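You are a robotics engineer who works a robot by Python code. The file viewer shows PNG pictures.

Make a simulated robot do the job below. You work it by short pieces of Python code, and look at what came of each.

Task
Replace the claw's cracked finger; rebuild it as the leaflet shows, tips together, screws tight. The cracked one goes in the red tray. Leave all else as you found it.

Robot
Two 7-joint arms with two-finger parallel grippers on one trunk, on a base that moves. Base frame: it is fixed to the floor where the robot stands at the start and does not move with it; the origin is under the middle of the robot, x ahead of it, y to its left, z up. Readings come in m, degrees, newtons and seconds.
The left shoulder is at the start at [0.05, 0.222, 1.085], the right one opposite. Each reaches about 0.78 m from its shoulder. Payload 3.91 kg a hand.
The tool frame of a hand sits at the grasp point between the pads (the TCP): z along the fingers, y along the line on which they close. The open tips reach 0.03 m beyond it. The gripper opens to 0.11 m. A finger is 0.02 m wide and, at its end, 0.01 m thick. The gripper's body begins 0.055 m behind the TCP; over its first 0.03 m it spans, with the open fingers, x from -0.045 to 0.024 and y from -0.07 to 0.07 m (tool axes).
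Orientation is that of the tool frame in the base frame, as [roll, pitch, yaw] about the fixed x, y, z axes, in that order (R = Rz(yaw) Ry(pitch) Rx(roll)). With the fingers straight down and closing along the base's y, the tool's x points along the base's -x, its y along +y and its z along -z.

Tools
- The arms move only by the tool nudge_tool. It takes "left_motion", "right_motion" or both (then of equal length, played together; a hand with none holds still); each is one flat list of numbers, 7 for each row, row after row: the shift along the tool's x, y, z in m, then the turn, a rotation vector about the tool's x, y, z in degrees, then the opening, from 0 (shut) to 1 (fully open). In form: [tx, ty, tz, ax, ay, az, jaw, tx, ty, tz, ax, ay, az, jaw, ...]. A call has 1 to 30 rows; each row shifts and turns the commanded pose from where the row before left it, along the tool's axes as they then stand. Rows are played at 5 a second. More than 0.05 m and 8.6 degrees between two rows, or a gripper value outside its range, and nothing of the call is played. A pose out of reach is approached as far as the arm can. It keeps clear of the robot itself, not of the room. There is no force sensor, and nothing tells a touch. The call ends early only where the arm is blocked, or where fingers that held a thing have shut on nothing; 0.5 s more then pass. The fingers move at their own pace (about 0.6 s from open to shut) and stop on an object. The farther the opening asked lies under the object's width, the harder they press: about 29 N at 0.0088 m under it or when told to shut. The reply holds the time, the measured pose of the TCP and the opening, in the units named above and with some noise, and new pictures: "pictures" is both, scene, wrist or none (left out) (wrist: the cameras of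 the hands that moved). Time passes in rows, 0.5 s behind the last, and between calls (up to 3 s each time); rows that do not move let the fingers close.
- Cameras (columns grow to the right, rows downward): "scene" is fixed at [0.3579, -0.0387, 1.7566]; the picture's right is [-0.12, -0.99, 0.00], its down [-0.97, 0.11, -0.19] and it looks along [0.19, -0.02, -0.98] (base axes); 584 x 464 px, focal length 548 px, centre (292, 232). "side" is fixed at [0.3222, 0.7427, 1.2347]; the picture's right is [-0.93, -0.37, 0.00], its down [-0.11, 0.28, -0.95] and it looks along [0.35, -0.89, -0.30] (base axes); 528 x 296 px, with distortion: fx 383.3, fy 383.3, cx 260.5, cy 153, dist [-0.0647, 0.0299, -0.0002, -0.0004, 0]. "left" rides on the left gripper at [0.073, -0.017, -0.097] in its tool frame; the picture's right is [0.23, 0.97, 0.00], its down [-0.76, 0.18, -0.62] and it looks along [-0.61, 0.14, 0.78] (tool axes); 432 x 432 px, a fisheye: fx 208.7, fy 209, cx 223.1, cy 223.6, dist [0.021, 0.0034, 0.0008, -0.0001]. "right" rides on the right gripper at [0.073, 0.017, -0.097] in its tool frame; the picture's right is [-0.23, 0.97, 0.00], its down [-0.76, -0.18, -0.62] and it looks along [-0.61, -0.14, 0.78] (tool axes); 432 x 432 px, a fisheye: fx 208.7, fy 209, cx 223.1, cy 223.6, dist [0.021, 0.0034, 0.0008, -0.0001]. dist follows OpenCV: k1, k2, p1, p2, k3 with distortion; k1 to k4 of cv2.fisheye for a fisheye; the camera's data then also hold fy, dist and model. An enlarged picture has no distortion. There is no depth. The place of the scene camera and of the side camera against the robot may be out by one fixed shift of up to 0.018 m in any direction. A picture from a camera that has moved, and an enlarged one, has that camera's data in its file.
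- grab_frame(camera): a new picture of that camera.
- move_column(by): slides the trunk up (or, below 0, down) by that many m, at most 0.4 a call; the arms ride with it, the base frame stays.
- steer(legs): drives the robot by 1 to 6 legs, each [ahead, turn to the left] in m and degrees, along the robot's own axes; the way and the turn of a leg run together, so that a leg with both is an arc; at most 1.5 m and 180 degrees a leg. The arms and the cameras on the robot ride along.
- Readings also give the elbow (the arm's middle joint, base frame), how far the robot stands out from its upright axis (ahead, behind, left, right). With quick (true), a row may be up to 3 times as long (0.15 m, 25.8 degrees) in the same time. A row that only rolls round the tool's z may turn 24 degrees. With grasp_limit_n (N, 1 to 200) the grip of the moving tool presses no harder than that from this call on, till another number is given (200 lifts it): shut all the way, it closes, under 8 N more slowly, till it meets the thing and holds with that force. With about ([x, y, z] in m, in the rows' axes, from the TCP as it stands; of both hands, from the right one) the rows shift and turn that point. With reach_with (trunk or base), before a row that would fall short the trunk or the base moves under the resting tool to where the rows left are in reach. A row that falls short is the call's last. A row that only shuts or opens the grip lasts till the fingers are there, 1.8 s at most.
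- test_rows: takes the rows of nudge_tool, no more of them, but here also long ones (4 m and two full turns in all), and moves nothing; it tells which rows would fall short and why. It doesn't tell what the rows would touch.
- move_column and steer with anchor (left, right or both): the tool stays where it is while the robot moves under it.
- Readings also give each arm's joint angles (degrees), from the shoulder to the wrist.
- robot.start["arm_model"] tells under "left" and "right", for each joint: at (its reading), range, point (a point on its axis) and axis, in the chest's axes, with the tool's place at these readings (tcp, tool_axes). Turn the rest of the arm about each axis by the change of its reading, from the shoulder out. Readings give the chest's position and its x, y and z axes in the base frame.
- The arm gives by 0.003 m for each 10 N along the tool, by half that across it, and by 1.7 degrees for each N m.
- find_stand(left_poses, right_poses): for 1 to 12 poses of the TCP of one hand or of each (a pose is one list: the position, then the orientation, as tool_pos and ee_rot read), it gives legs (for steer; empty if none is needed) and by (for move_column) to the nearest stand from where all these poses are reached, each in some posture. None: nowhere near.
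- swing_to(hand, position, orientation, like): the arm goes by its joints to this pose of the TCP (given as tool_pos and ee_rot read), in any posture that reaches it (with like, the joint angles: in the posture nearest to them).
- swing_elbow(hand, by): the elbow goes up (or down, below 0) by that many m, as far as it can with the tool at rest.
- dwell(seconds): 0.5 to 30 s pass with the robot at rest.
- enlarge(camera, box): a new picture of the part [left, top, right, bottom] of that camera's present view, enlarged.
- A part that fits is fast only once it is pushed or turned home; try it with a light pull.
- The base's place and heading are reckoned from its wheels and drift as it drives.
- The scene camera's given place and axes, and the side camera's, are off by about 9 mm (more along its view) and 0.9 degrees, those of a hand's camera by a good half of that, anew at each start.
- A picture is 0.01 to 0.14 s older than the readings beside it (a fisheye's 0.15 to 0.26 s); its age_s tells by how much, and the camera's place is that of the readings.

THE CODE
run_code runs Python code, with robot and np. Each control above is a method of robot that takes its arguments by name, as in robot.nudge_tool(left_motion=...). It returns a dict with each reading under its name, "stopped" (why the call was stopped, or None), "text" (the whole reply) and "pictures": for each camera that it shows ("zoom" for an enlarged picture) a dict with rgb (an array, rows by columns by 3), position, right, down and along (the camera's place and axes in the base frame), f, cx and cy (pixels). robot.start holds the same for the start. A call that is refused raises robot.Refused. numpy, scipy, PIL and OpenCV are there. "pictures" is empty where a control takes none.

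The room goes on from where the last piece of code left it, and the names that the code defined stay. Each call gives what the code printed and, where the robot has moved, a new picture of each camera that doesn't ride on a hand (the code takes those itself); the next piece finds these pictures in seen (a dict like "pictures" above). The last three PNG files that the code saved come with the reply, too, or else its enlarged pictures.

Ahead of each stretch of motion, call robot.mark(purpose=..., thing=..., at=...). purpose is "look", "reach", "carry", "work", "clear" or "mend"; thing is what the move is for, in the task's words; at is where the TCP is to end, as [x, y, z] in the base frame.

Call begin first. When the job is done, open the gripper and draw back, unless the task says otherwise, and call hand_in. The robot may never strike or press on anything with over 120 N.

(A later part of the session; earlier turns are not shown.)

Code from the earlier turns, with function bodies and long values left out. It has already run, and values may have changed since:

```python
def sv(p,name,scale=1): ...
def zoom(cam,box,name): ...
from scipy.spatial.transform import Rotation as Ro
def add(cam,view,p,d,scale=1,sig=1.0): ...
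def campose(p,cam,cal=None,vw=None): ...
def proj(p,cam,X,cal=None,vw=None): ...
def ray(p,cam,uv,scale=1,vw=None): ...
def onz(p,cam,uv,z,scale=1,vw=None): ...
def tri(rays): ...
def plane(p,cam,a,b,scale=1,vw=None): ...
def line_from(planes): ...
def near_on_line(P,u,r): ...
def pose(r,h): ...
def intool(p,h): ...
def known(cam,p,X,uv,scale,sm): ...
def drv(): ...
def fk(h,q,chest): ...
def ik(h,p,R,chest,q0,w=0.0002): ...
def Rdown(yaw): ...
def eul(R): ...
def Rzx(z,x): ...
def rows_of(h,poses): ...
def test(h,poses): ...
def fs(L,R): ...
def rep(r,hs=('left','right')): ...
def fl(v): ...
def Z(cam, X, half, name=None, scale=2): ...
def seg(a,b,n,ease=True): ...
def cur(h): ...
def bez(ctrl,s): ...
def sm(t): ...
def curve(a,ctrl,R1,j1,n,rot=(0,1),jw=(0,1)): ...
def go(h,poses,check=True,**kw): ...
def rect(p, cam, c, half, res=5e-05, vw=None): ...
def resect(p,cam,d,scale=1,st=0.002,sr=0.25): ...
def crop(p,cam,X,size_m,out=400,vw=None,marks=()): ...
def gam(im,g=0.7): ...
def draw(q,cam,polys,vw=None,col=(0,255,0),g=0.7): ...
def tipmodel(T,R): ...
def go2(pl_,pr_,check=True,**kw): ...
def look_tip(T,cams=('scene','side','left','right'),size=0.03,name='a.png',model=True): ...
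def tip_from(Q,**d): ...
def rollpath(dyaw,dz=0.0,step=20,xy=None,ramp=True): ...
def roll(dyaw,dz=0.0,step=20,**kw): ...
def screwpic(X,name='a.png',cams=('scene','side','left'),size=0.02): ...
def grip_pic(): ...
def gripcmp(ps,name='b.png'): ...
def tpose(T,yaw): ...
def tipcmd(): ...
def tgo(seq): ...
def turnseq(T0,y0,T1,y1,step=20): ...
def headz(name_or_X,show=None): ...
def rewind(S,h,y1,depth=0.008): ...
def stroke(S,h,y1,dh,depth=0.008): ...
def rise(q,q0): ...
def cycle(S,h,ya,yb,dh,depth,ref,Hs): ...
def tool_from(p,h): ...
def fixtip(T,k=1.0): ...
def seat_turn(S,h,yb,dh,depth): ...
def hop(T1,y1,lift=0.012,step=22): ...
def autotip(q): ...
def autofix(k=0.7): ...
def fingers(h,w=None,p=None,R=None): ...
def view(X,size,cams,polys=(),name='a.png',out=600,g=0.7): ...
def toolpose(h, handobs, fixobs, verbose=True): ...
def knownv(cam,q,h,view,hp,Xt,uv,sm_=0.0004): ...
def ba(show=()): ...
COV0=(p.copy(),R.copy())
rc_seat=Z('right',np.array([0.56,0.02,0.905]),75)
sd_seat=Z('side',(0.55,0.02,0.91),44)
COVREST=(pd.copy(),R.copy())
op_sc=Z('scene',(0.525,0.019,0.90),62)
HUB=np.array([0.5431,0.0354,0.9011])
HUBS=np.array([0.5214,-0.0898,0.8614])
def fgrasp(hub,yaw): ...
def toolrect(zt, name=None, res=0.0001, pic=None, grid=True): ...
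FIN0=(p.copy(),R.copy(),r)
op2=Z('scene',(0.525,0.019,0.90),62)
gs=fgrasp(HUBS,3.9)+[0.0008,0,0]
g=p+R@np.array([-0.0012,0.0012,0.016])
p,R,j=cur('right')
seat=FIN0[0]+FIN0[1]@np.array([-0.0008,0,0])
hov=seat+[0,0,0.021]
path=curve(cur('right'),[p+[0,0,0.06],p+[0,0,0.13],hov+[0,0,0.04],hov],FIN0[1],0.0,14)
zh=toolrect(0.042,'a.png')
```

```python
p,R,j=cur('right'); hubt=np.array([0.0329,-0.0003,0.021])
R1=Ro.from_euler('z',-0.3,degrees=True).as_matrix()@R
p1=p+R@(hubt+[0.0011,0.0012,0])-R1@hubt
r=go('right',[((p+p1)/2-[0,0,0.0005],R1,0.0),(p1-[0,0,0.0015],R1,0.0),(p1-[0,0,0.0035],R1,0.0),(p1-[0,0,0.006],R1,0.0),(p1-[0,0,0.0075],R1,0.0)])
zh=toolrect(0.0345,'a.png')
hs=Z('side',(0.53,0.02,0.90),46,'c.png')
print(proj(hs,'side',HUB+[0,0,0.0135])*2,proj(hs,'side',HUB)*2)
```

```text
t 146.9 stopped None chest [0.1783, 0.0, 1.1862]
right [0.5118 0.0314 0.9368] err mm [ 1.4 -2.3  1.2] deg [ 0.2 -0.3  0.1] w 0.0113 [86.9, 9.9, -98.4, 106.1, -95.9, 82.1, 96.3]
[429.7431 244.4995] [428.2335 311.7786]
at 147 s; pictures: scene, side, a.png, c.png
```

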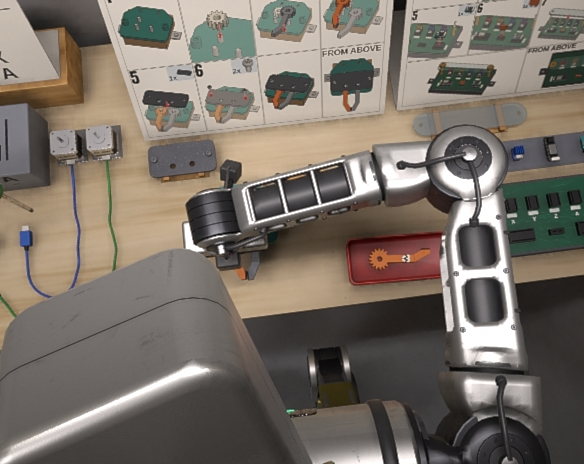

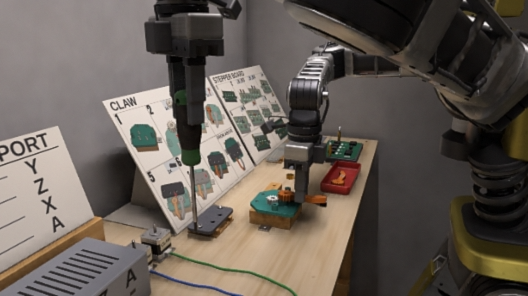

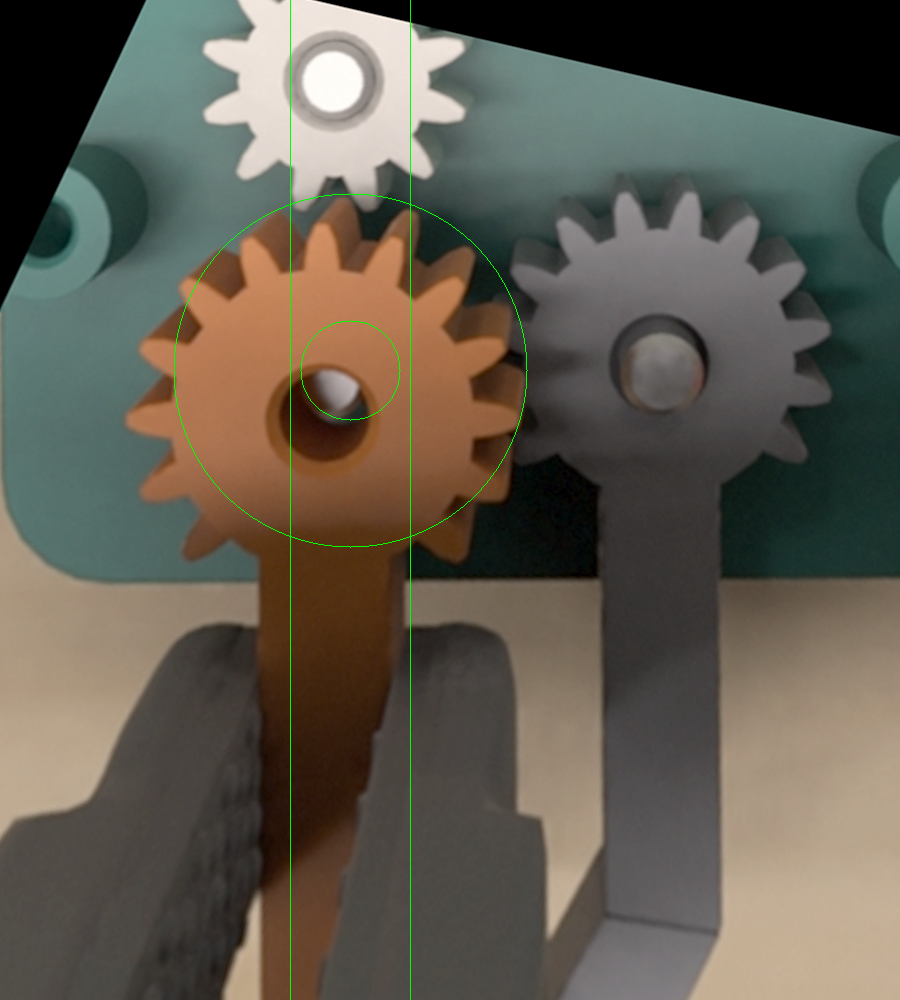

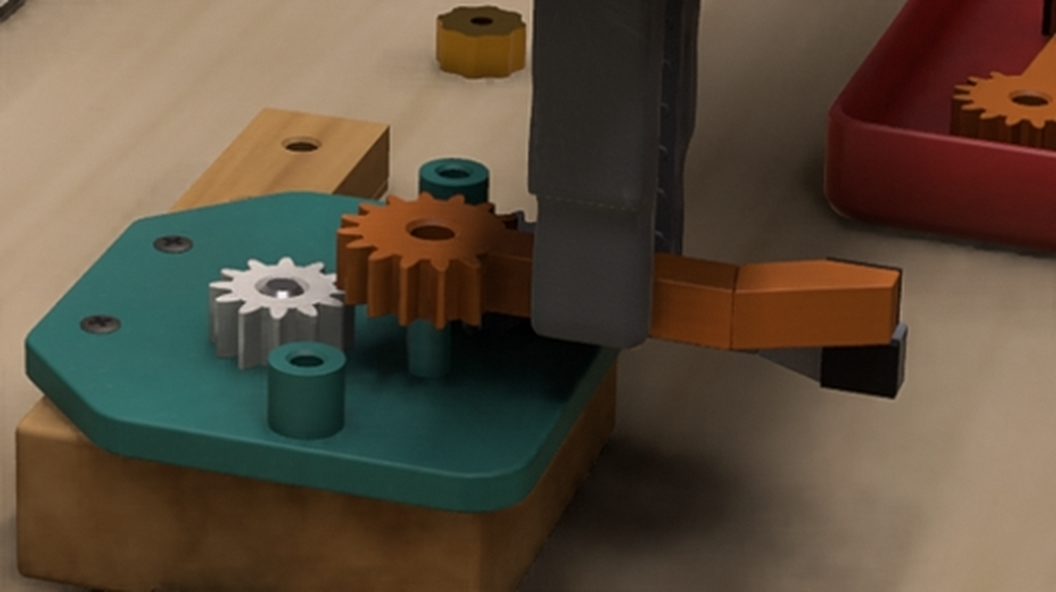

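```python
p,R,j=cur('right'); p1=p+R@np.array([0,-0.0012,0])
r=go('right',[(p1,R,0.0),(p1,R,0.0),(p1-[0,0,0.0008],R,0.0)])
zh=toolrect(0.0345,'a.png')
hs=Z('side',(0.53,0.02,0.90),46,'c.png')
```

```text
t 147.8 stopped None chest [0.1786, 0.0, 1.1861]
right [0.5101 0.0328 0.9326] err mm [-0.3 -2.1 -2.2] deg [ 0.  -0.2  0.1] w 0.0113 [86.6, 9.7, -98.6, 105.8, -96.0, 82.0, 96.2]
at 148 s; pictures: scene, side, a.png, c.png
```

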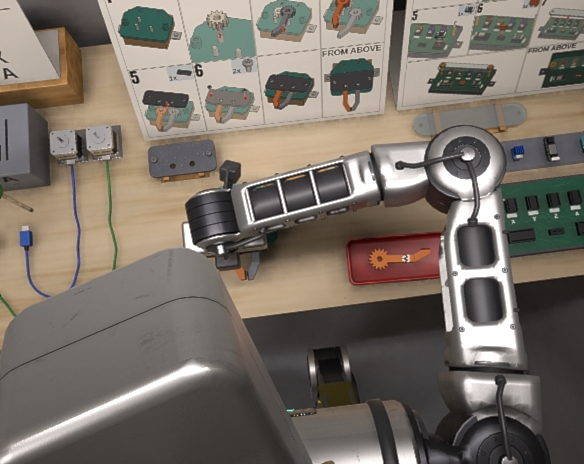

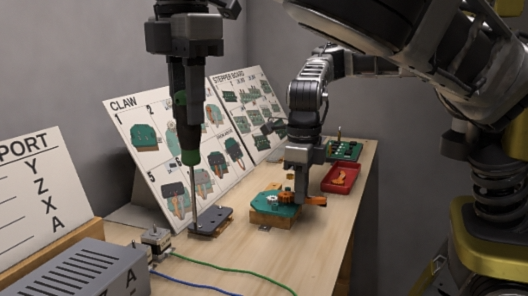

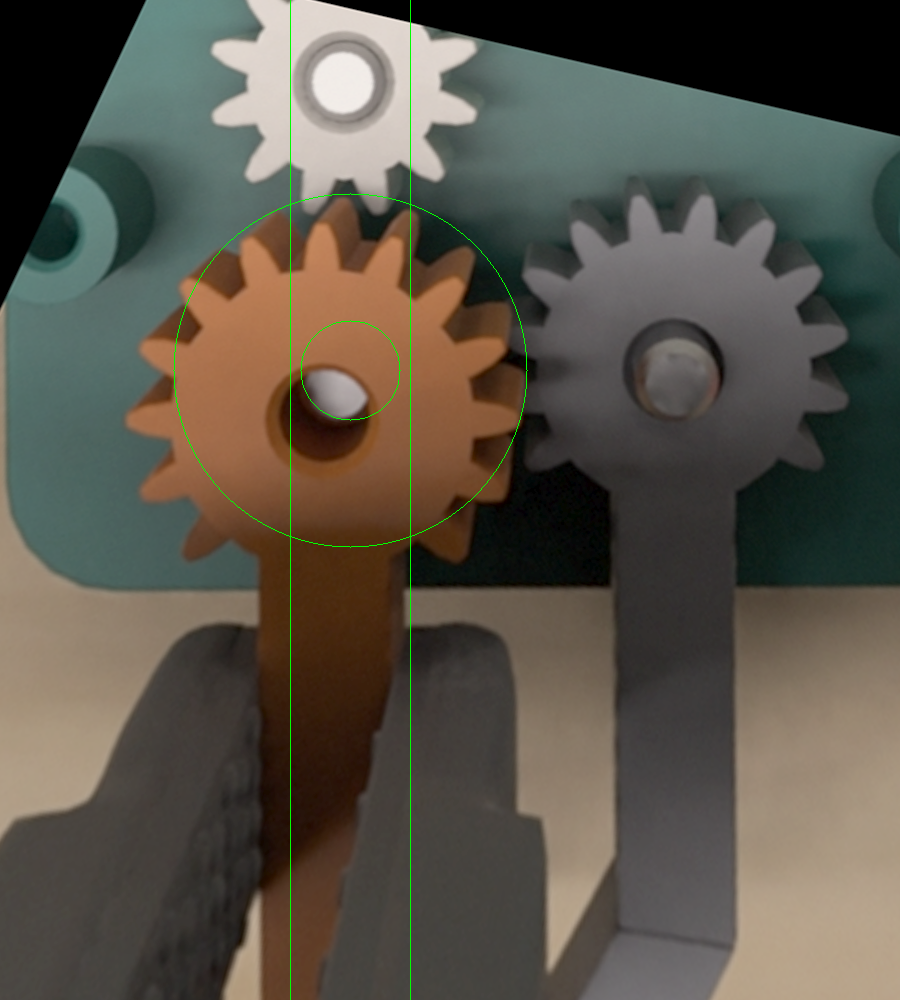

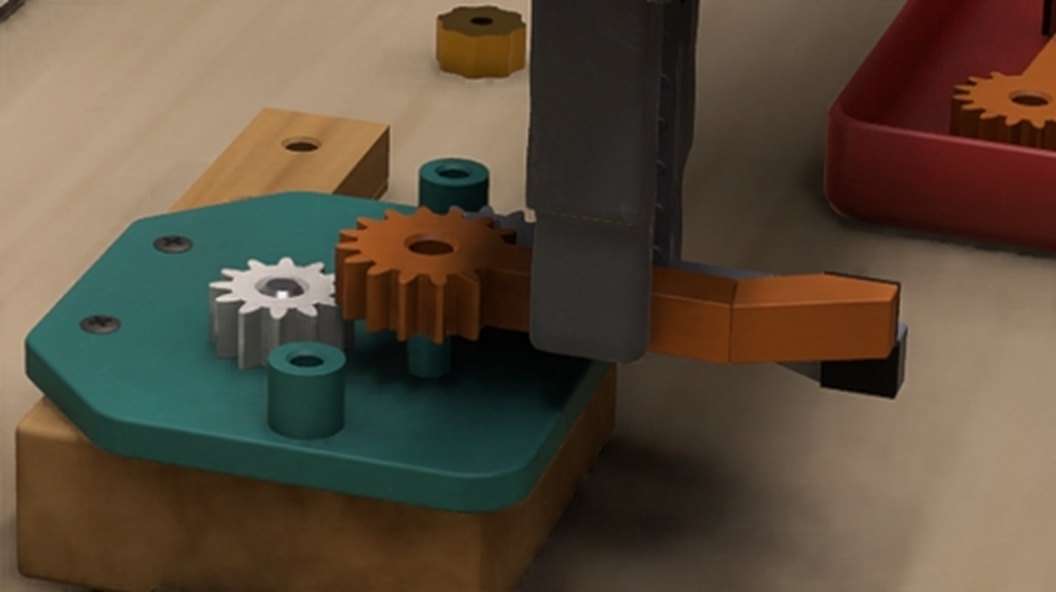

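```python
p,R,j=cur('right'); p1=p-[0,0,0.0135]
robot.mark(purpose='work',thing='new finger',at=fl(p1))
r=go('right',seg(cur('right'),(p1,R,0.0),7))
zh=toolrect(0.021,'a.png')
hs=Z('side',(0.53,0.02,0.90),46,'c.png')
```

```text
t 149.4 stopped None chest [0.1784, -0.0002, 1.1862]
right [0.5109 0.0333 0.9211] err mm [ 0.5 -1.6 -0.2] deg [ 0.  -0.2 -0. ] w 0.0113 [85.3, 9.4, -99.8, 105.0, -97.5, 81.0, 96.2]
at 149 s; pictures: scene, side, a.png, c.png
```

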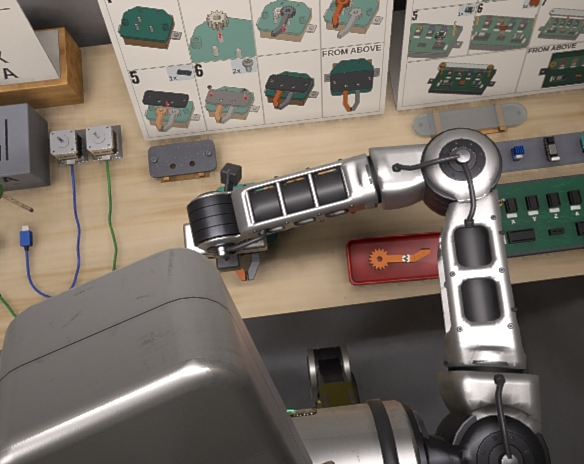

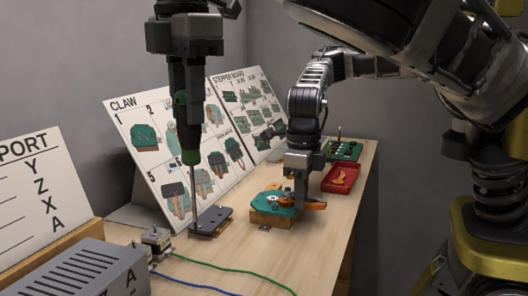

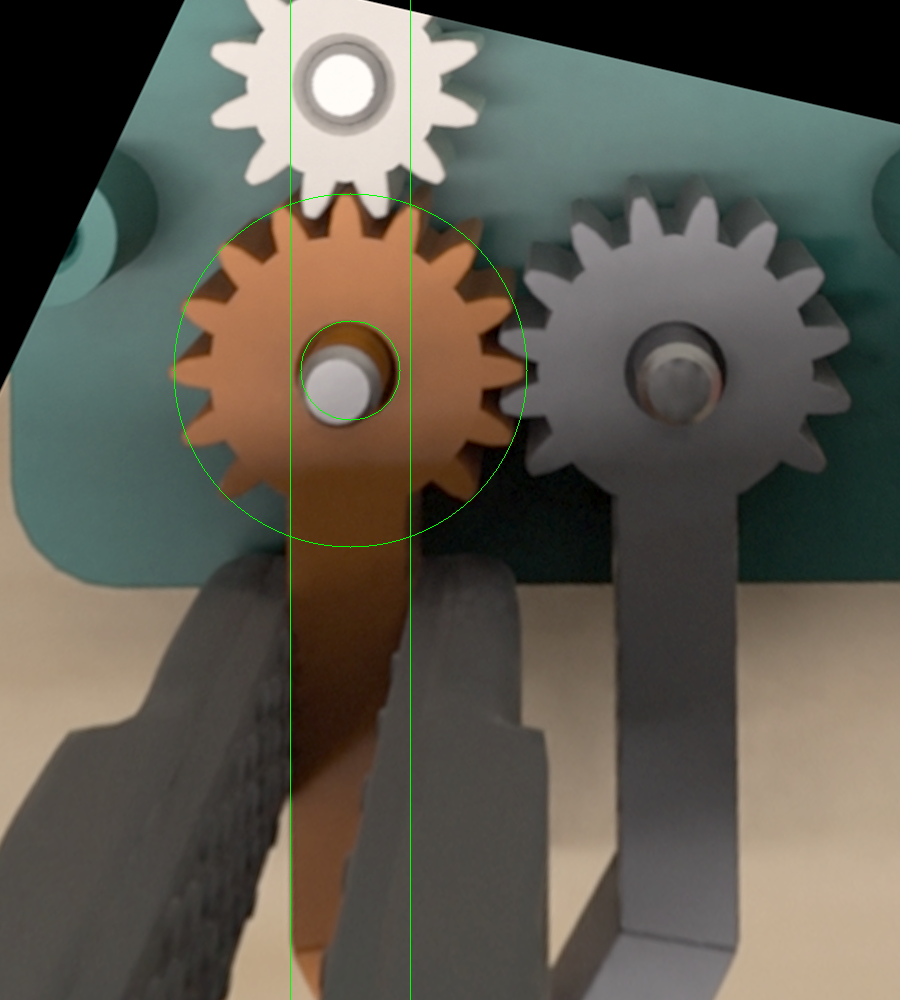

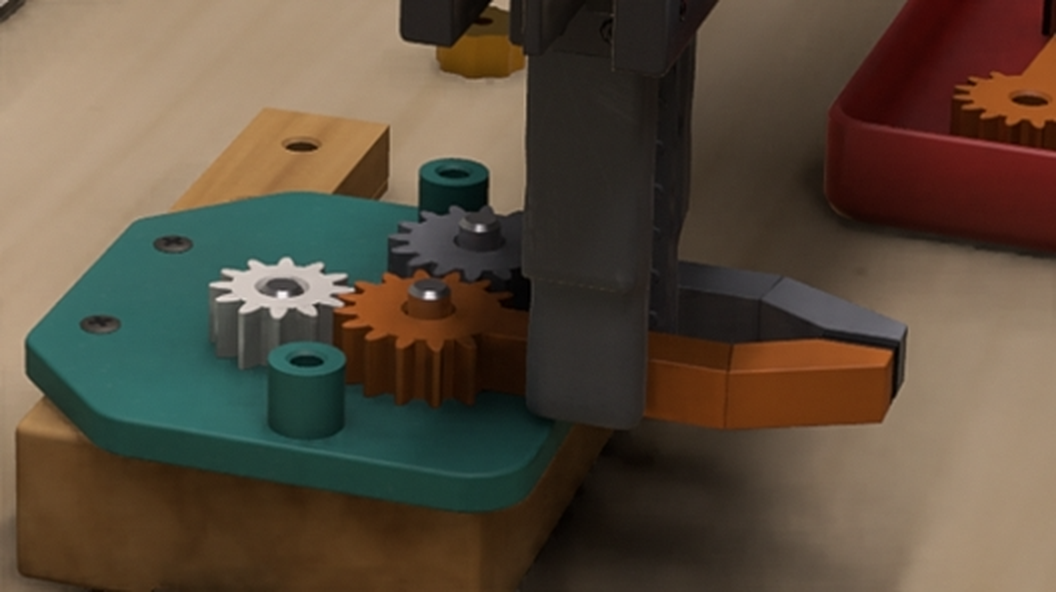

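```python
cov_sc=Z('scene',(0.6815,0.11,0.869),50); sv(rect(cov_sc,'scene',np.array((0.6818,0.1098,0.869)),(0.04,0.07),0.00015),'a.png')
p,R,j=cur('right')
robot.mark(purpose='clear',thing='new finger',at=fl(p+[0,0,0.03]))
r=go('right',[(p,R,0.2)],check=False)
hov=COVREST[0]+[0,0,0.016]
path=curve(cur('right'),[p+[0,0,0.035],p+[0,0,0.07],hov+[0,0,0.11],hov+[0,0,0.04],hov],COVREST[1],0.62,22,rot=(0.22,0.99),jw=(0.3,0.75))
print(np.array([np.append(q[0],q[2]) for q in path])[2:20:2])
robot.mark(purpose='reach',thing='cover',at=fl(COVREST[0]))
r=go('right',path)
op3=Z('scene',(0.525,0.019,0.90),62)
sv(np.hstack([rect(z_,'scene',np.array((0.525,0.019,0.9011)),(0.07,0.04),0.00015) for z_ in (op_sc,op3)]),'b.png')
def covrect(z,zt,res=0.00016): return gam(rect(intool(z,'right'),'right',np.array([0.0,0.0,zt]),(0.068,0.06),res)[:,::-1])
rcv=Z('right',np.array([0.686,0.11,0.865]),80)
sv(np.hstack([covrect(rc_seat,0.0233),covrect(rcv,0.0393)]),'c.png')
```

```text
t 150.0 stopped None chest [0.1785, -0.0002, 1.1861]
right [0.5107 0.0335 0.9198] err mm [ 0.3 -1.4 -1.5] deg [-0.1 -0.3 -0. ] w 0.0219 [85.3, 9.3, -99.9, 105.0, -97.6, 80.9, 96.2]
[[0.5106 0.035  0.9292 0.2   ]
 [0.513  0.0361 0.9424 0.2   ]
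 [0.5247 0.0412 0.9596 0.2017]
 [0.5531 0.0537 0.9755 0.258 ]
 [0.596  0.0725 0.9827 0.3735]
 [0.6388 0.0913 0.9761 0.5033]
 [0.6673 0.1038 0.9574 0.5967]
 [0.6789 0.1089 0.935  0.62  ]
 [0.6814 0.1099 0.9177 0.62  ]]
t 155.2 stopped None chest [0.1785, -0.0001, 1.1862]
right [0.6811 0.1093 0.9075] err mm [-0.4 -0.7 -0.7] deg [-0.3  0.1 -0. ] w 0.069 [81.5, -17.9, -96.8, 36.4, -91.5, 81.3, -35.8]
at 155 s; pictures: scene, side, a.png, b.png, c.png
```

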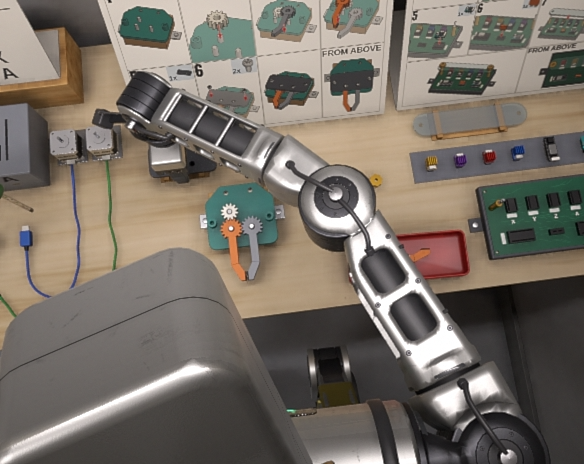

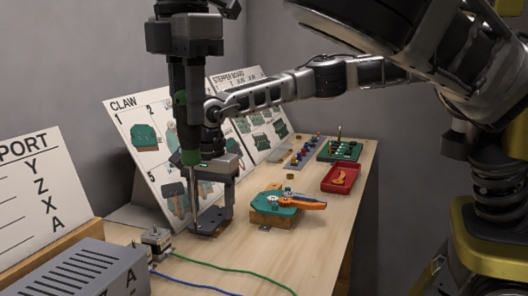

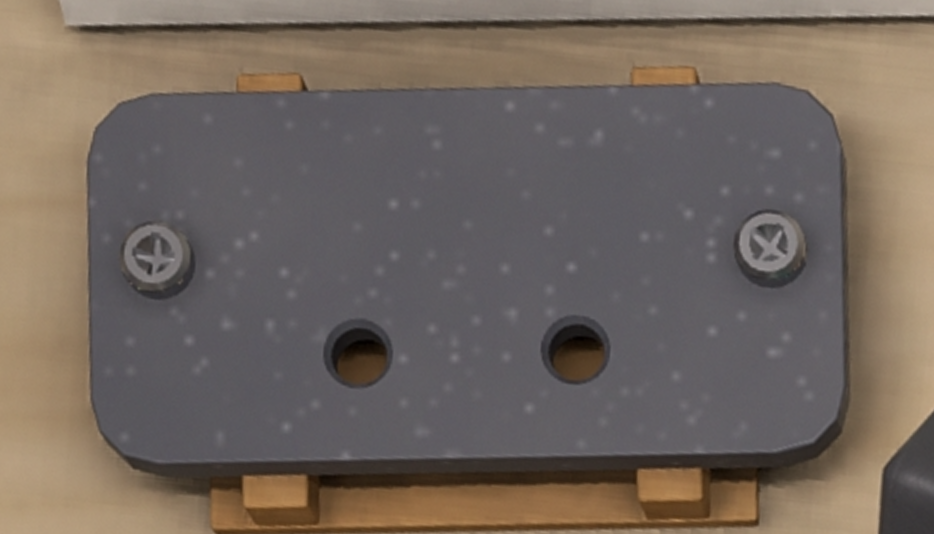

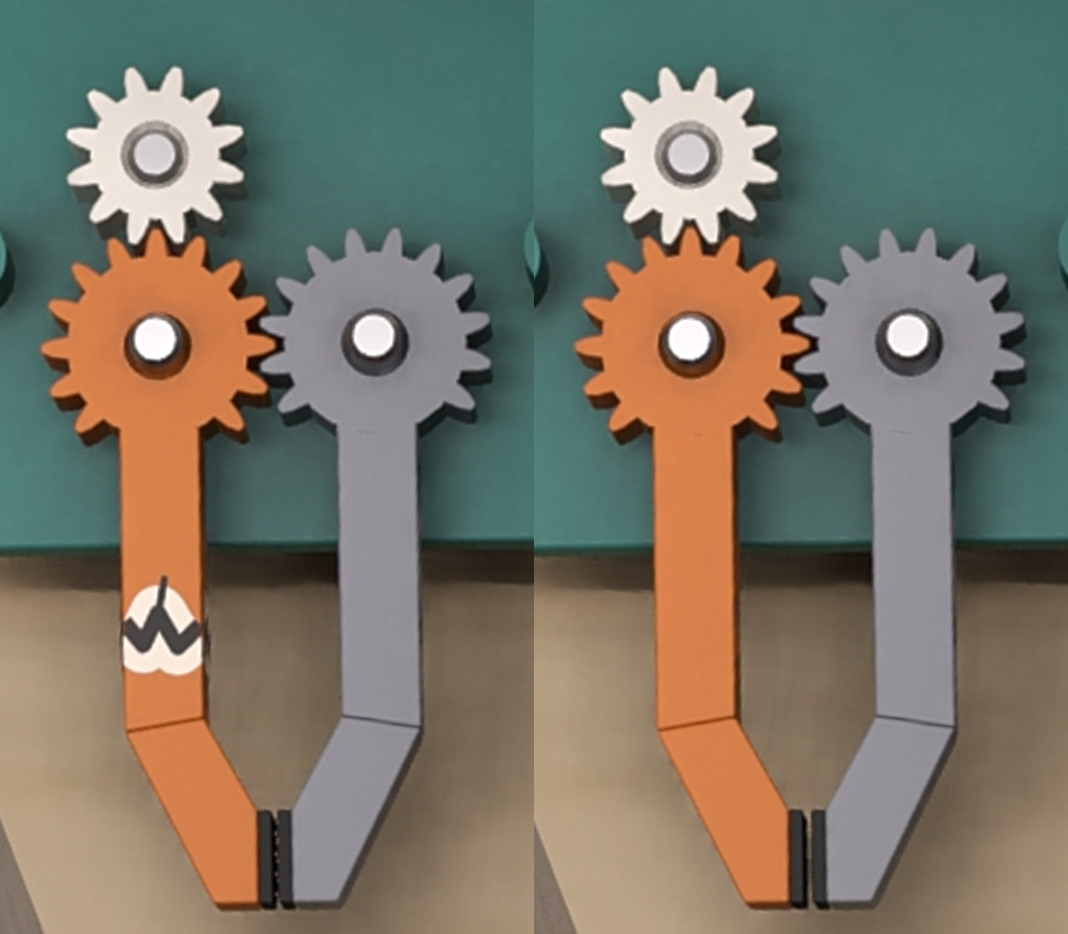

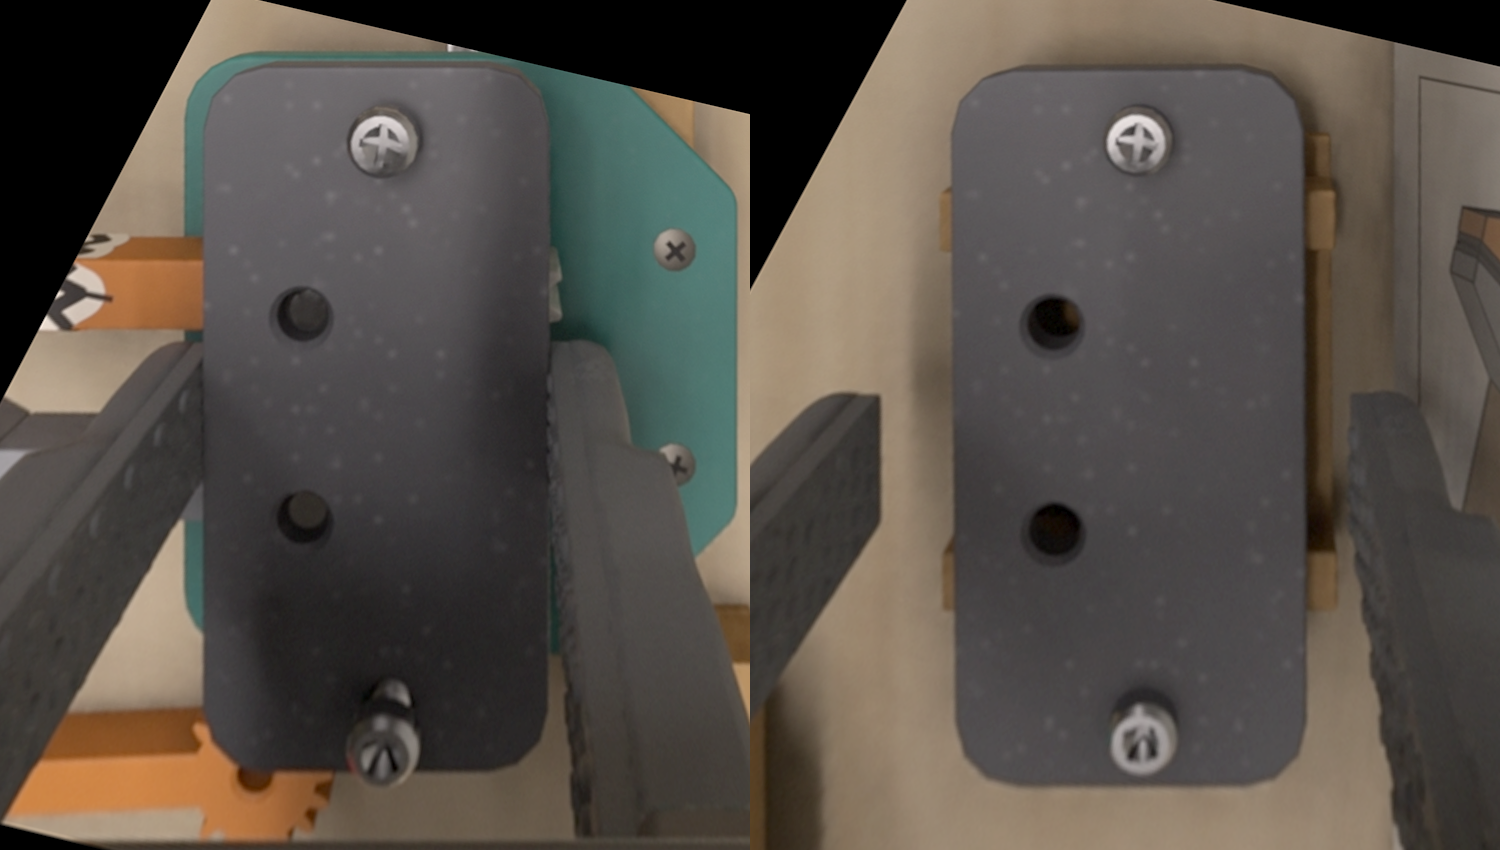

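```python
p,R,j=cur('right'); g=p+R@np.array([-0.0002,0.0005,0.0138])
r=go('right',curve(cur('right'),[g+[0,0,0.008],g],R,0.57,5))
rcv=Z('right',np.array([0.686,0.11,0.865]),80)
sv(np.hstack([covrect(rc_seat,0.0233),covrect(rcv,0.0233)]),'c.png')
Q=view(np.array([0.68,0.11,0.868]),0.12,('side',),(),'b.png',800)
```

```text
t 156.4 stopped None chest [0.1786, -0.0002, 1.1862]
right [0.6819 0.1075 0.8944] err mm [-0.1 -2.3  0. ] deg [-0.3  0.1 -0. ] w 0.0632 [80.0, -18.8, -97.4, 34.3, -91.9, 80.1, -37.0]
at 156 s; pictures: scene, side, c.png, b.png
```

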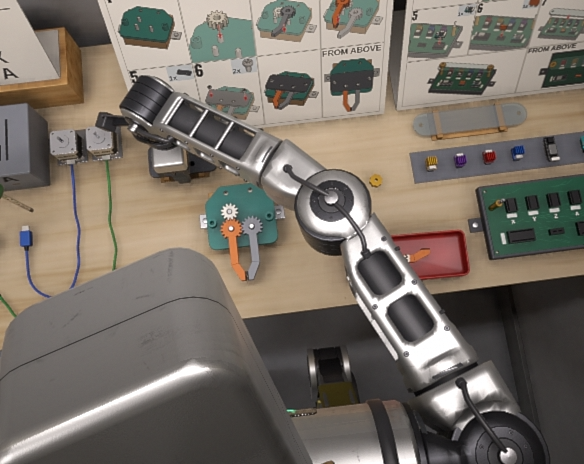

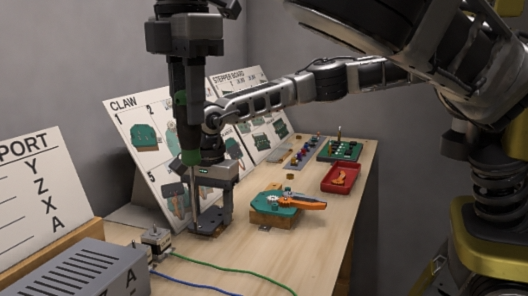

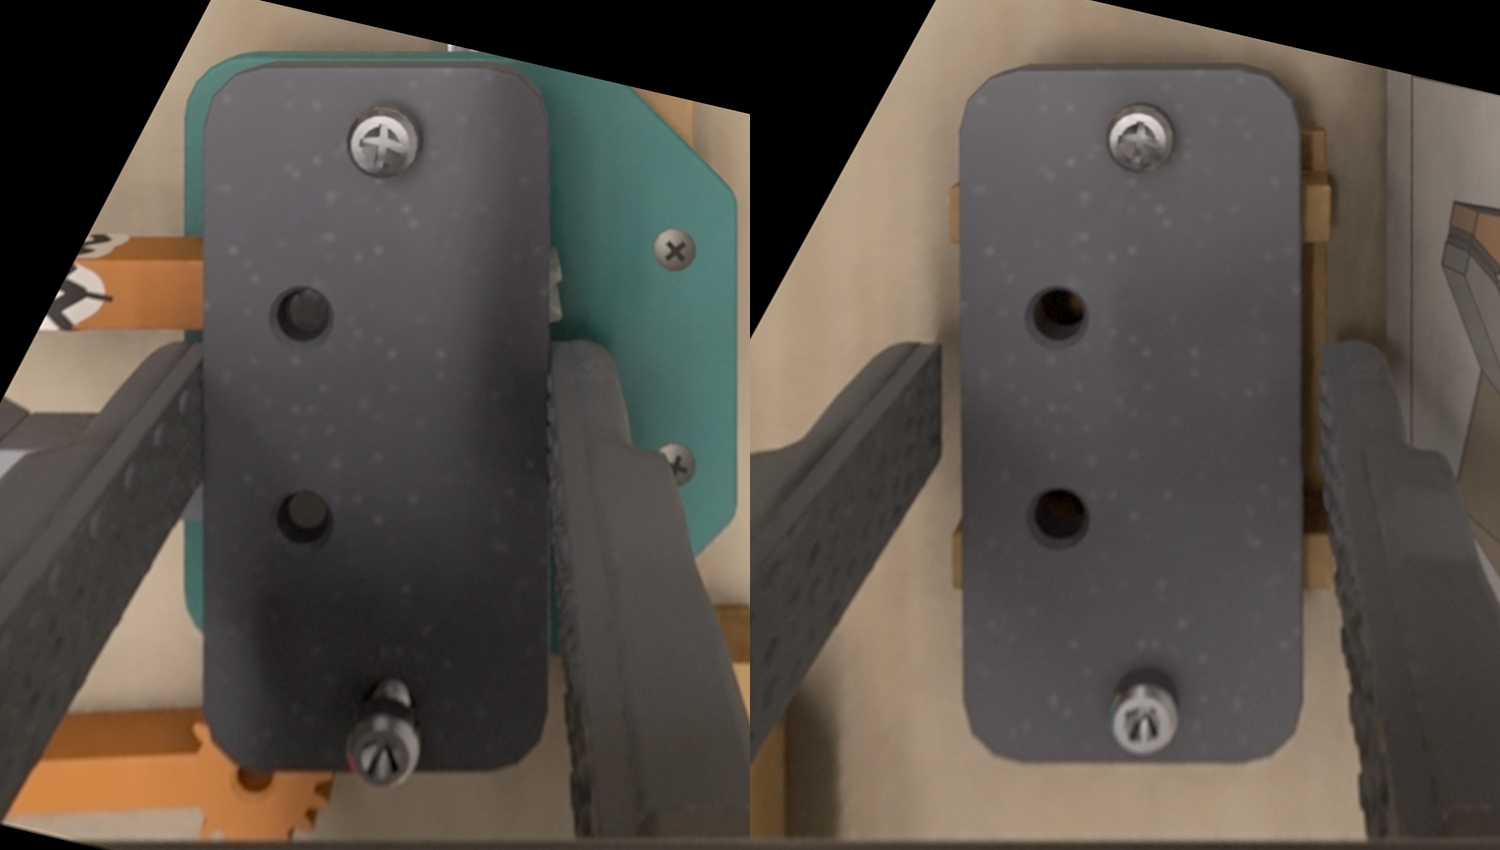

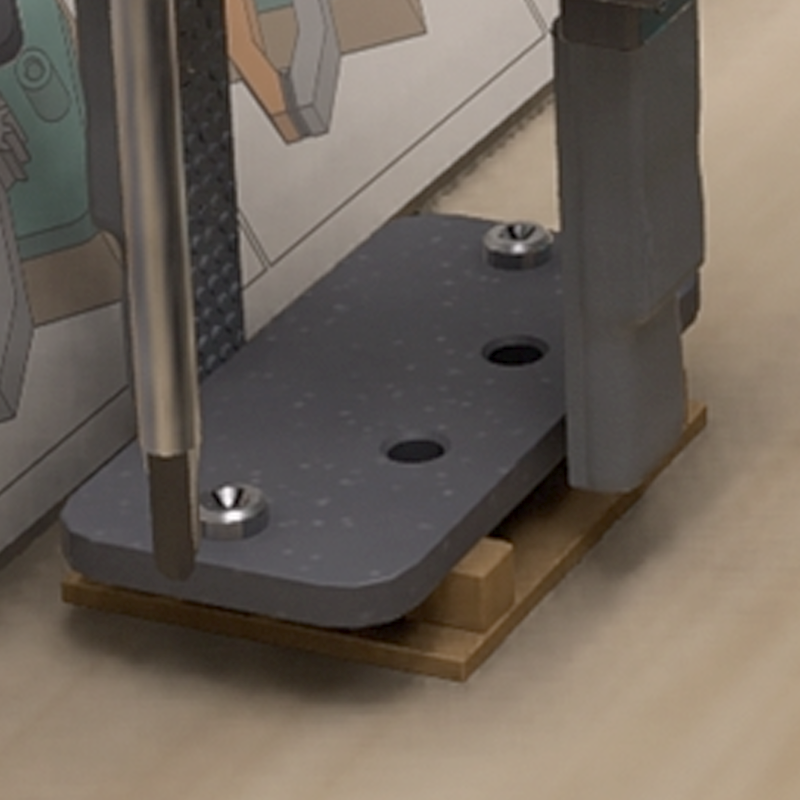

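```python
p,R,j=cur('right'); g=p-[0,0,0.0013]
r=go('right',[(g,R,0.57),(g,R,0.53),(g,R,0.40),(g,R,0.40)],check=False)
rc_g=Z('right',np.array([0.686,0.11,0.865]),80)
hov=COV0[0]+[0,0,0.008]
path=curve(cur('right'),[g+[0,0,0.045],g+[0,0,0.09],hov+[0,0,0.035],hov],COV0[1],0.40,15)
print(np.array([q[0] for q in path])[3:13])
robot.mark(purpose='carry',thing='cover',at=fl(COV0[0]))
r=go('right',path)
```

```text
t 157.5 stopped None chest [0.1785, -0.0002, 1.1862]
right [0.6802 0.1083 0.893 ] err mm [-1.8 -1.5 -0.1] deg [-0.3  0.1 -0. ] w 0.0555 [79.9, -18.9, -97.5, 34.0, -91.9, 80.0, -37.1]
[[0.68   0.1084 0.922 ]
 [0.6756 0.1052 0.9351]
 [0.6665 0.0987 0.9477]
 [0.6517 0.0882 0.9579]
 [0.6319 0.074  0.9642]
 [0.6095 0.0581 0.966 ]
 [0.5882 0.0429 0.9637]
 [0.5715 0.031  0.9585]
 [0.5611 0.0235 0.952 ]
 [0.5563 0.0202 0.9459]]
t 160.8 stopped None chest [0.1785, -0.0001, 1.1862]
right [0.5553 0.0176 0.9404] err mm [ 0.3 -1.6  0.2] deg [-0.3  0.1 -0. ] w 0.0555 [87.1, 12.1, -97.4, 98.9, -93.9, 82.8, -3.5]
at 161 s; pictures: scene, side, 519_zoom.png
```

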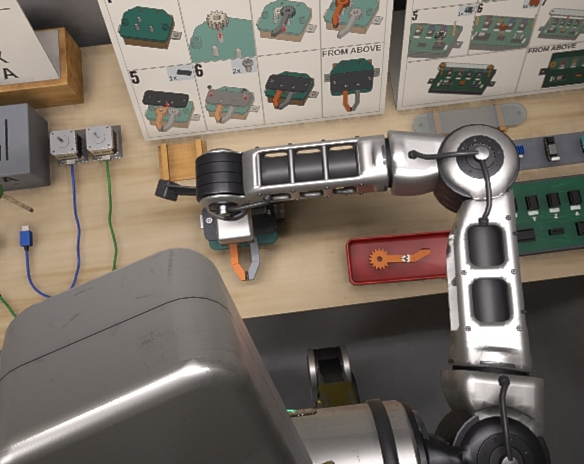

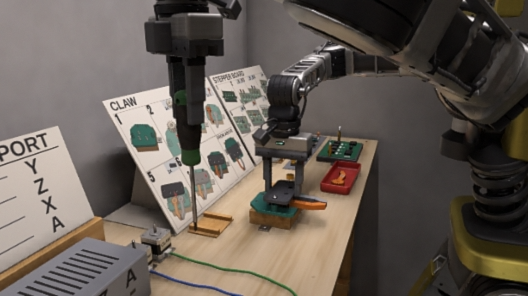

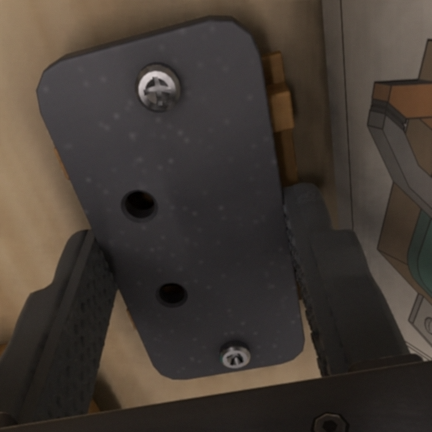

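```python
rch=Z('right',np.array([0.56,0.02,0.905]),80)
sv(np.hstack([covrect(rc_seat,0.0233),covrect(rch,0.0233)]),'a.png')
sv(np.hstack([covrect(rc_seat,0.0425),covrect(rch,0.0505)]),'b.png')
sdh=Z('side',(0.55,0.02,0.91),44); sv(np.vstack([sd_seat['rgb'],sdh['rgb']]),'c.png',2)
```

```text
at 161 s; pictures: a.png, b.png, c.png
```

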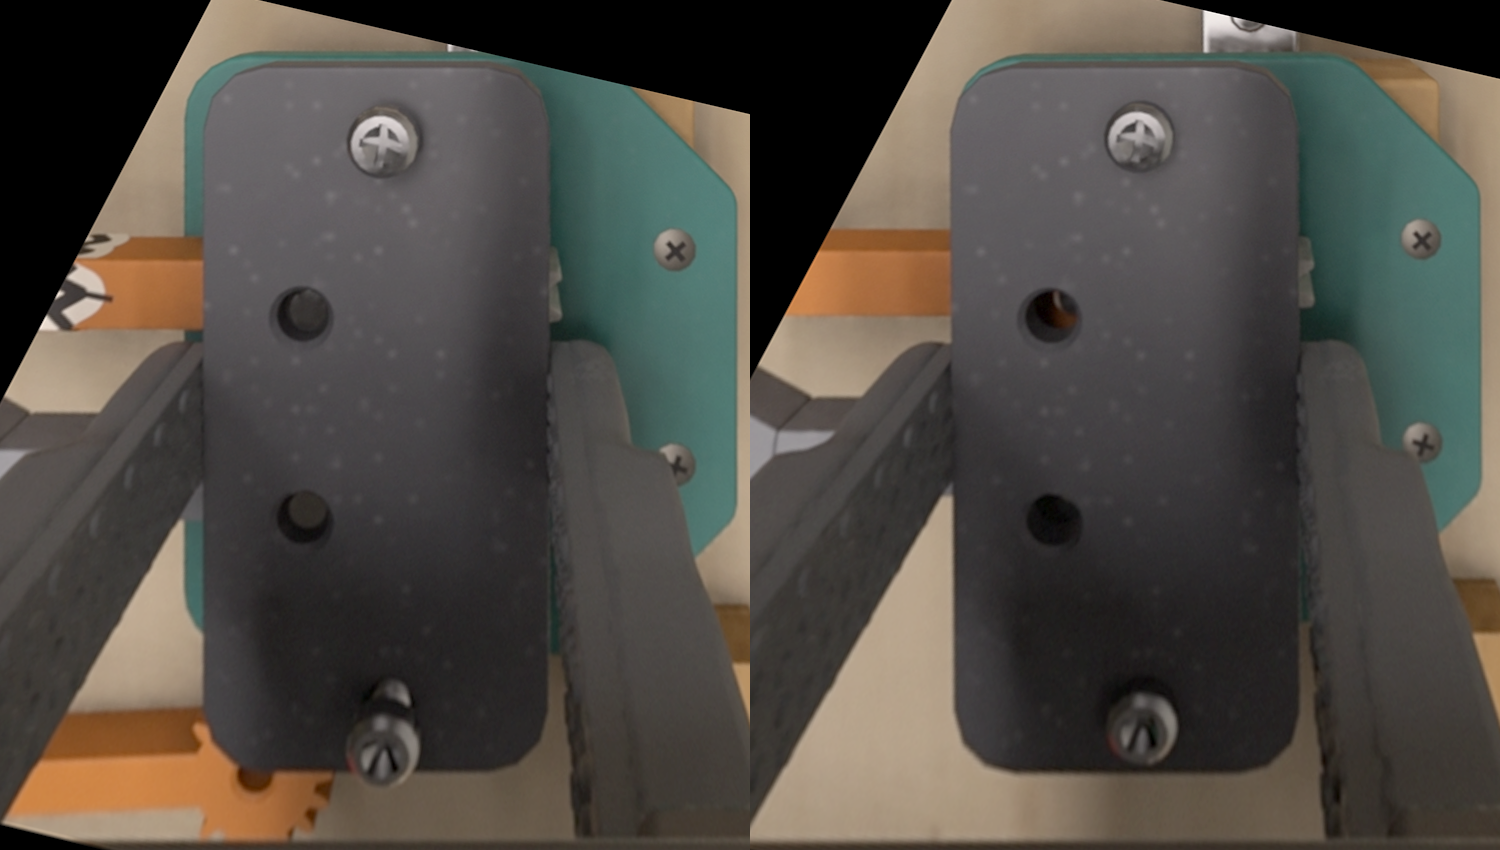

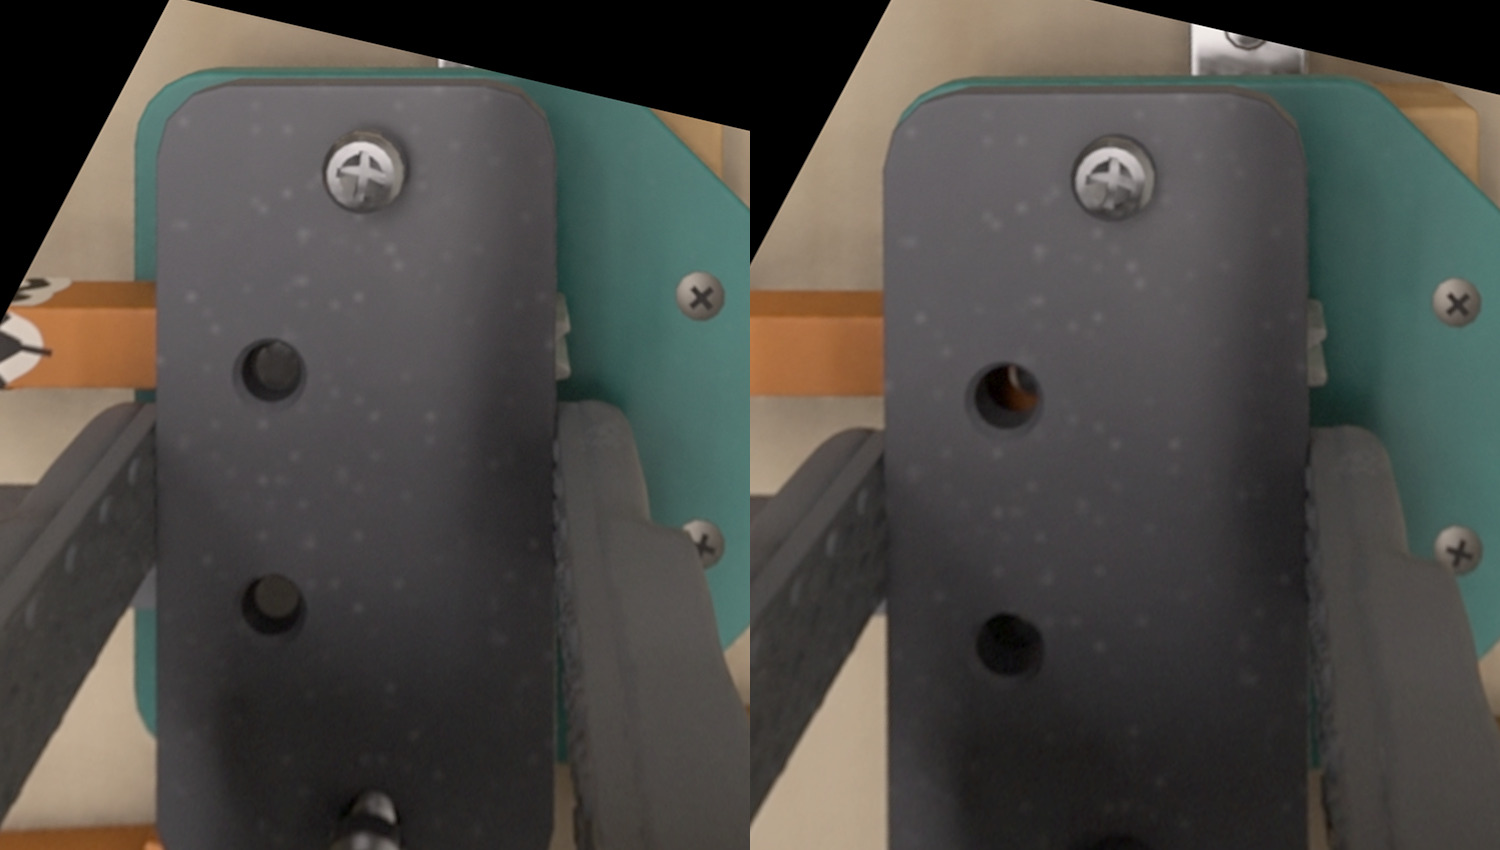

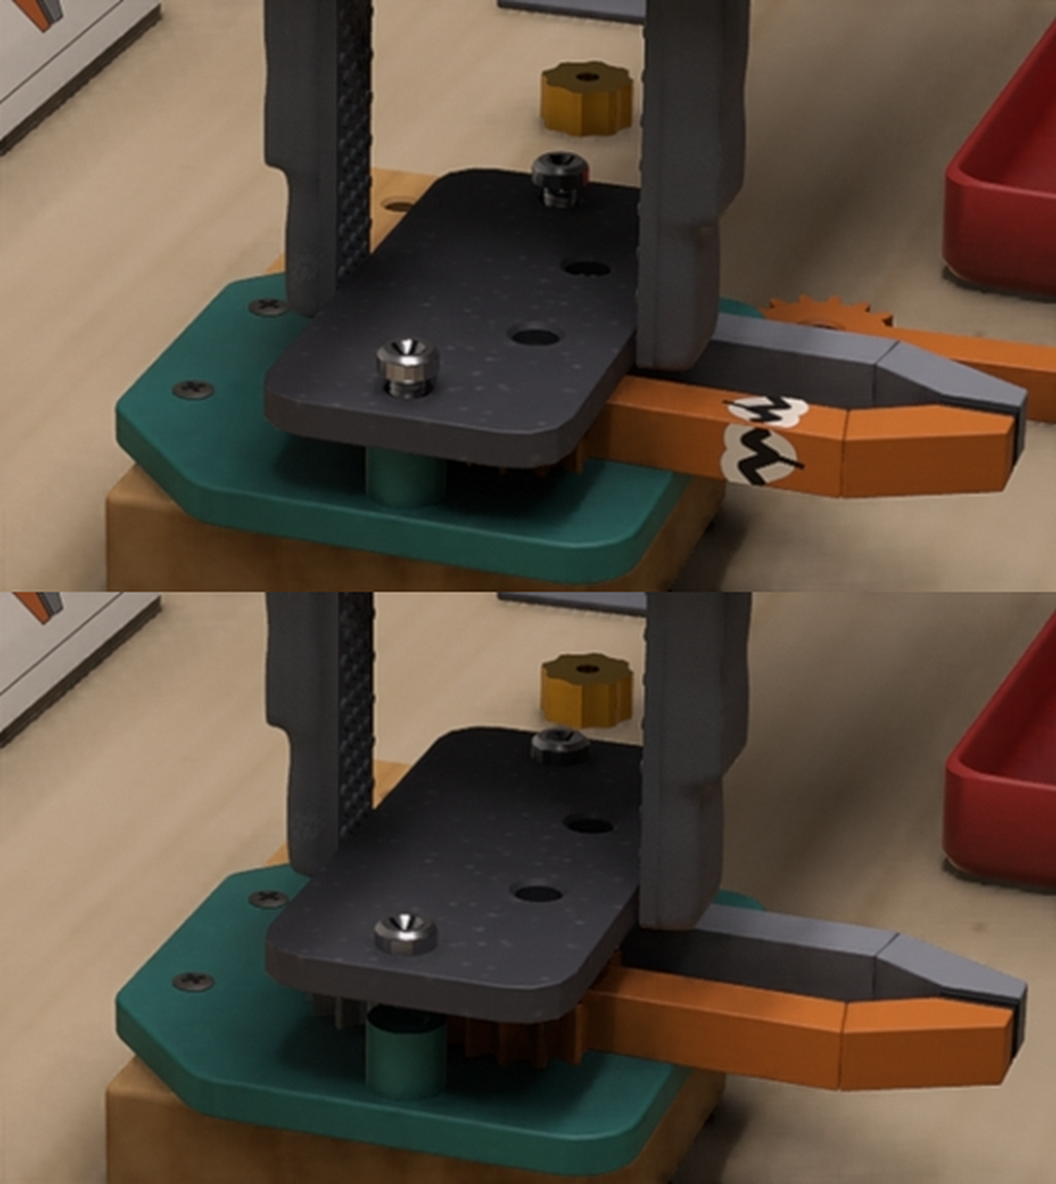

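```python
p,R,j=cur('right'); g=p+[0.0007,-0.0004,-0.0082]
r=go('right',curve(cur('right'),[g+[0,0,0.0075],g+[0,0,0.004],g],R,j,7))
rch=Z('right',np.array([0.56,0.02,0.905]),80)
sv(np.hstack([covrect(rc_seat,0.0233),covrect(rch,0.0233)]),'a.png')
sdh=Z('side',(0.55,0.02,0.91),44); sv(np.vstack([sd_seat['rgb'],sdh['rgb']]),'c.png',2)
```

```text
t 162.3 stopped None chest [0.1787, -0.0002, 1.1862]
right [0.5564 0.0161 0.931 ] err mm [ 0.7 -2.7 -1. ] deg [-0.4  -0.01 -0.  ] w 0.0555 [86.4, 12.1, -98.0, 98.7, -94.8, 82.2, -3.6]
at 162 s; pictures: scene, side, a.png, c.png
```

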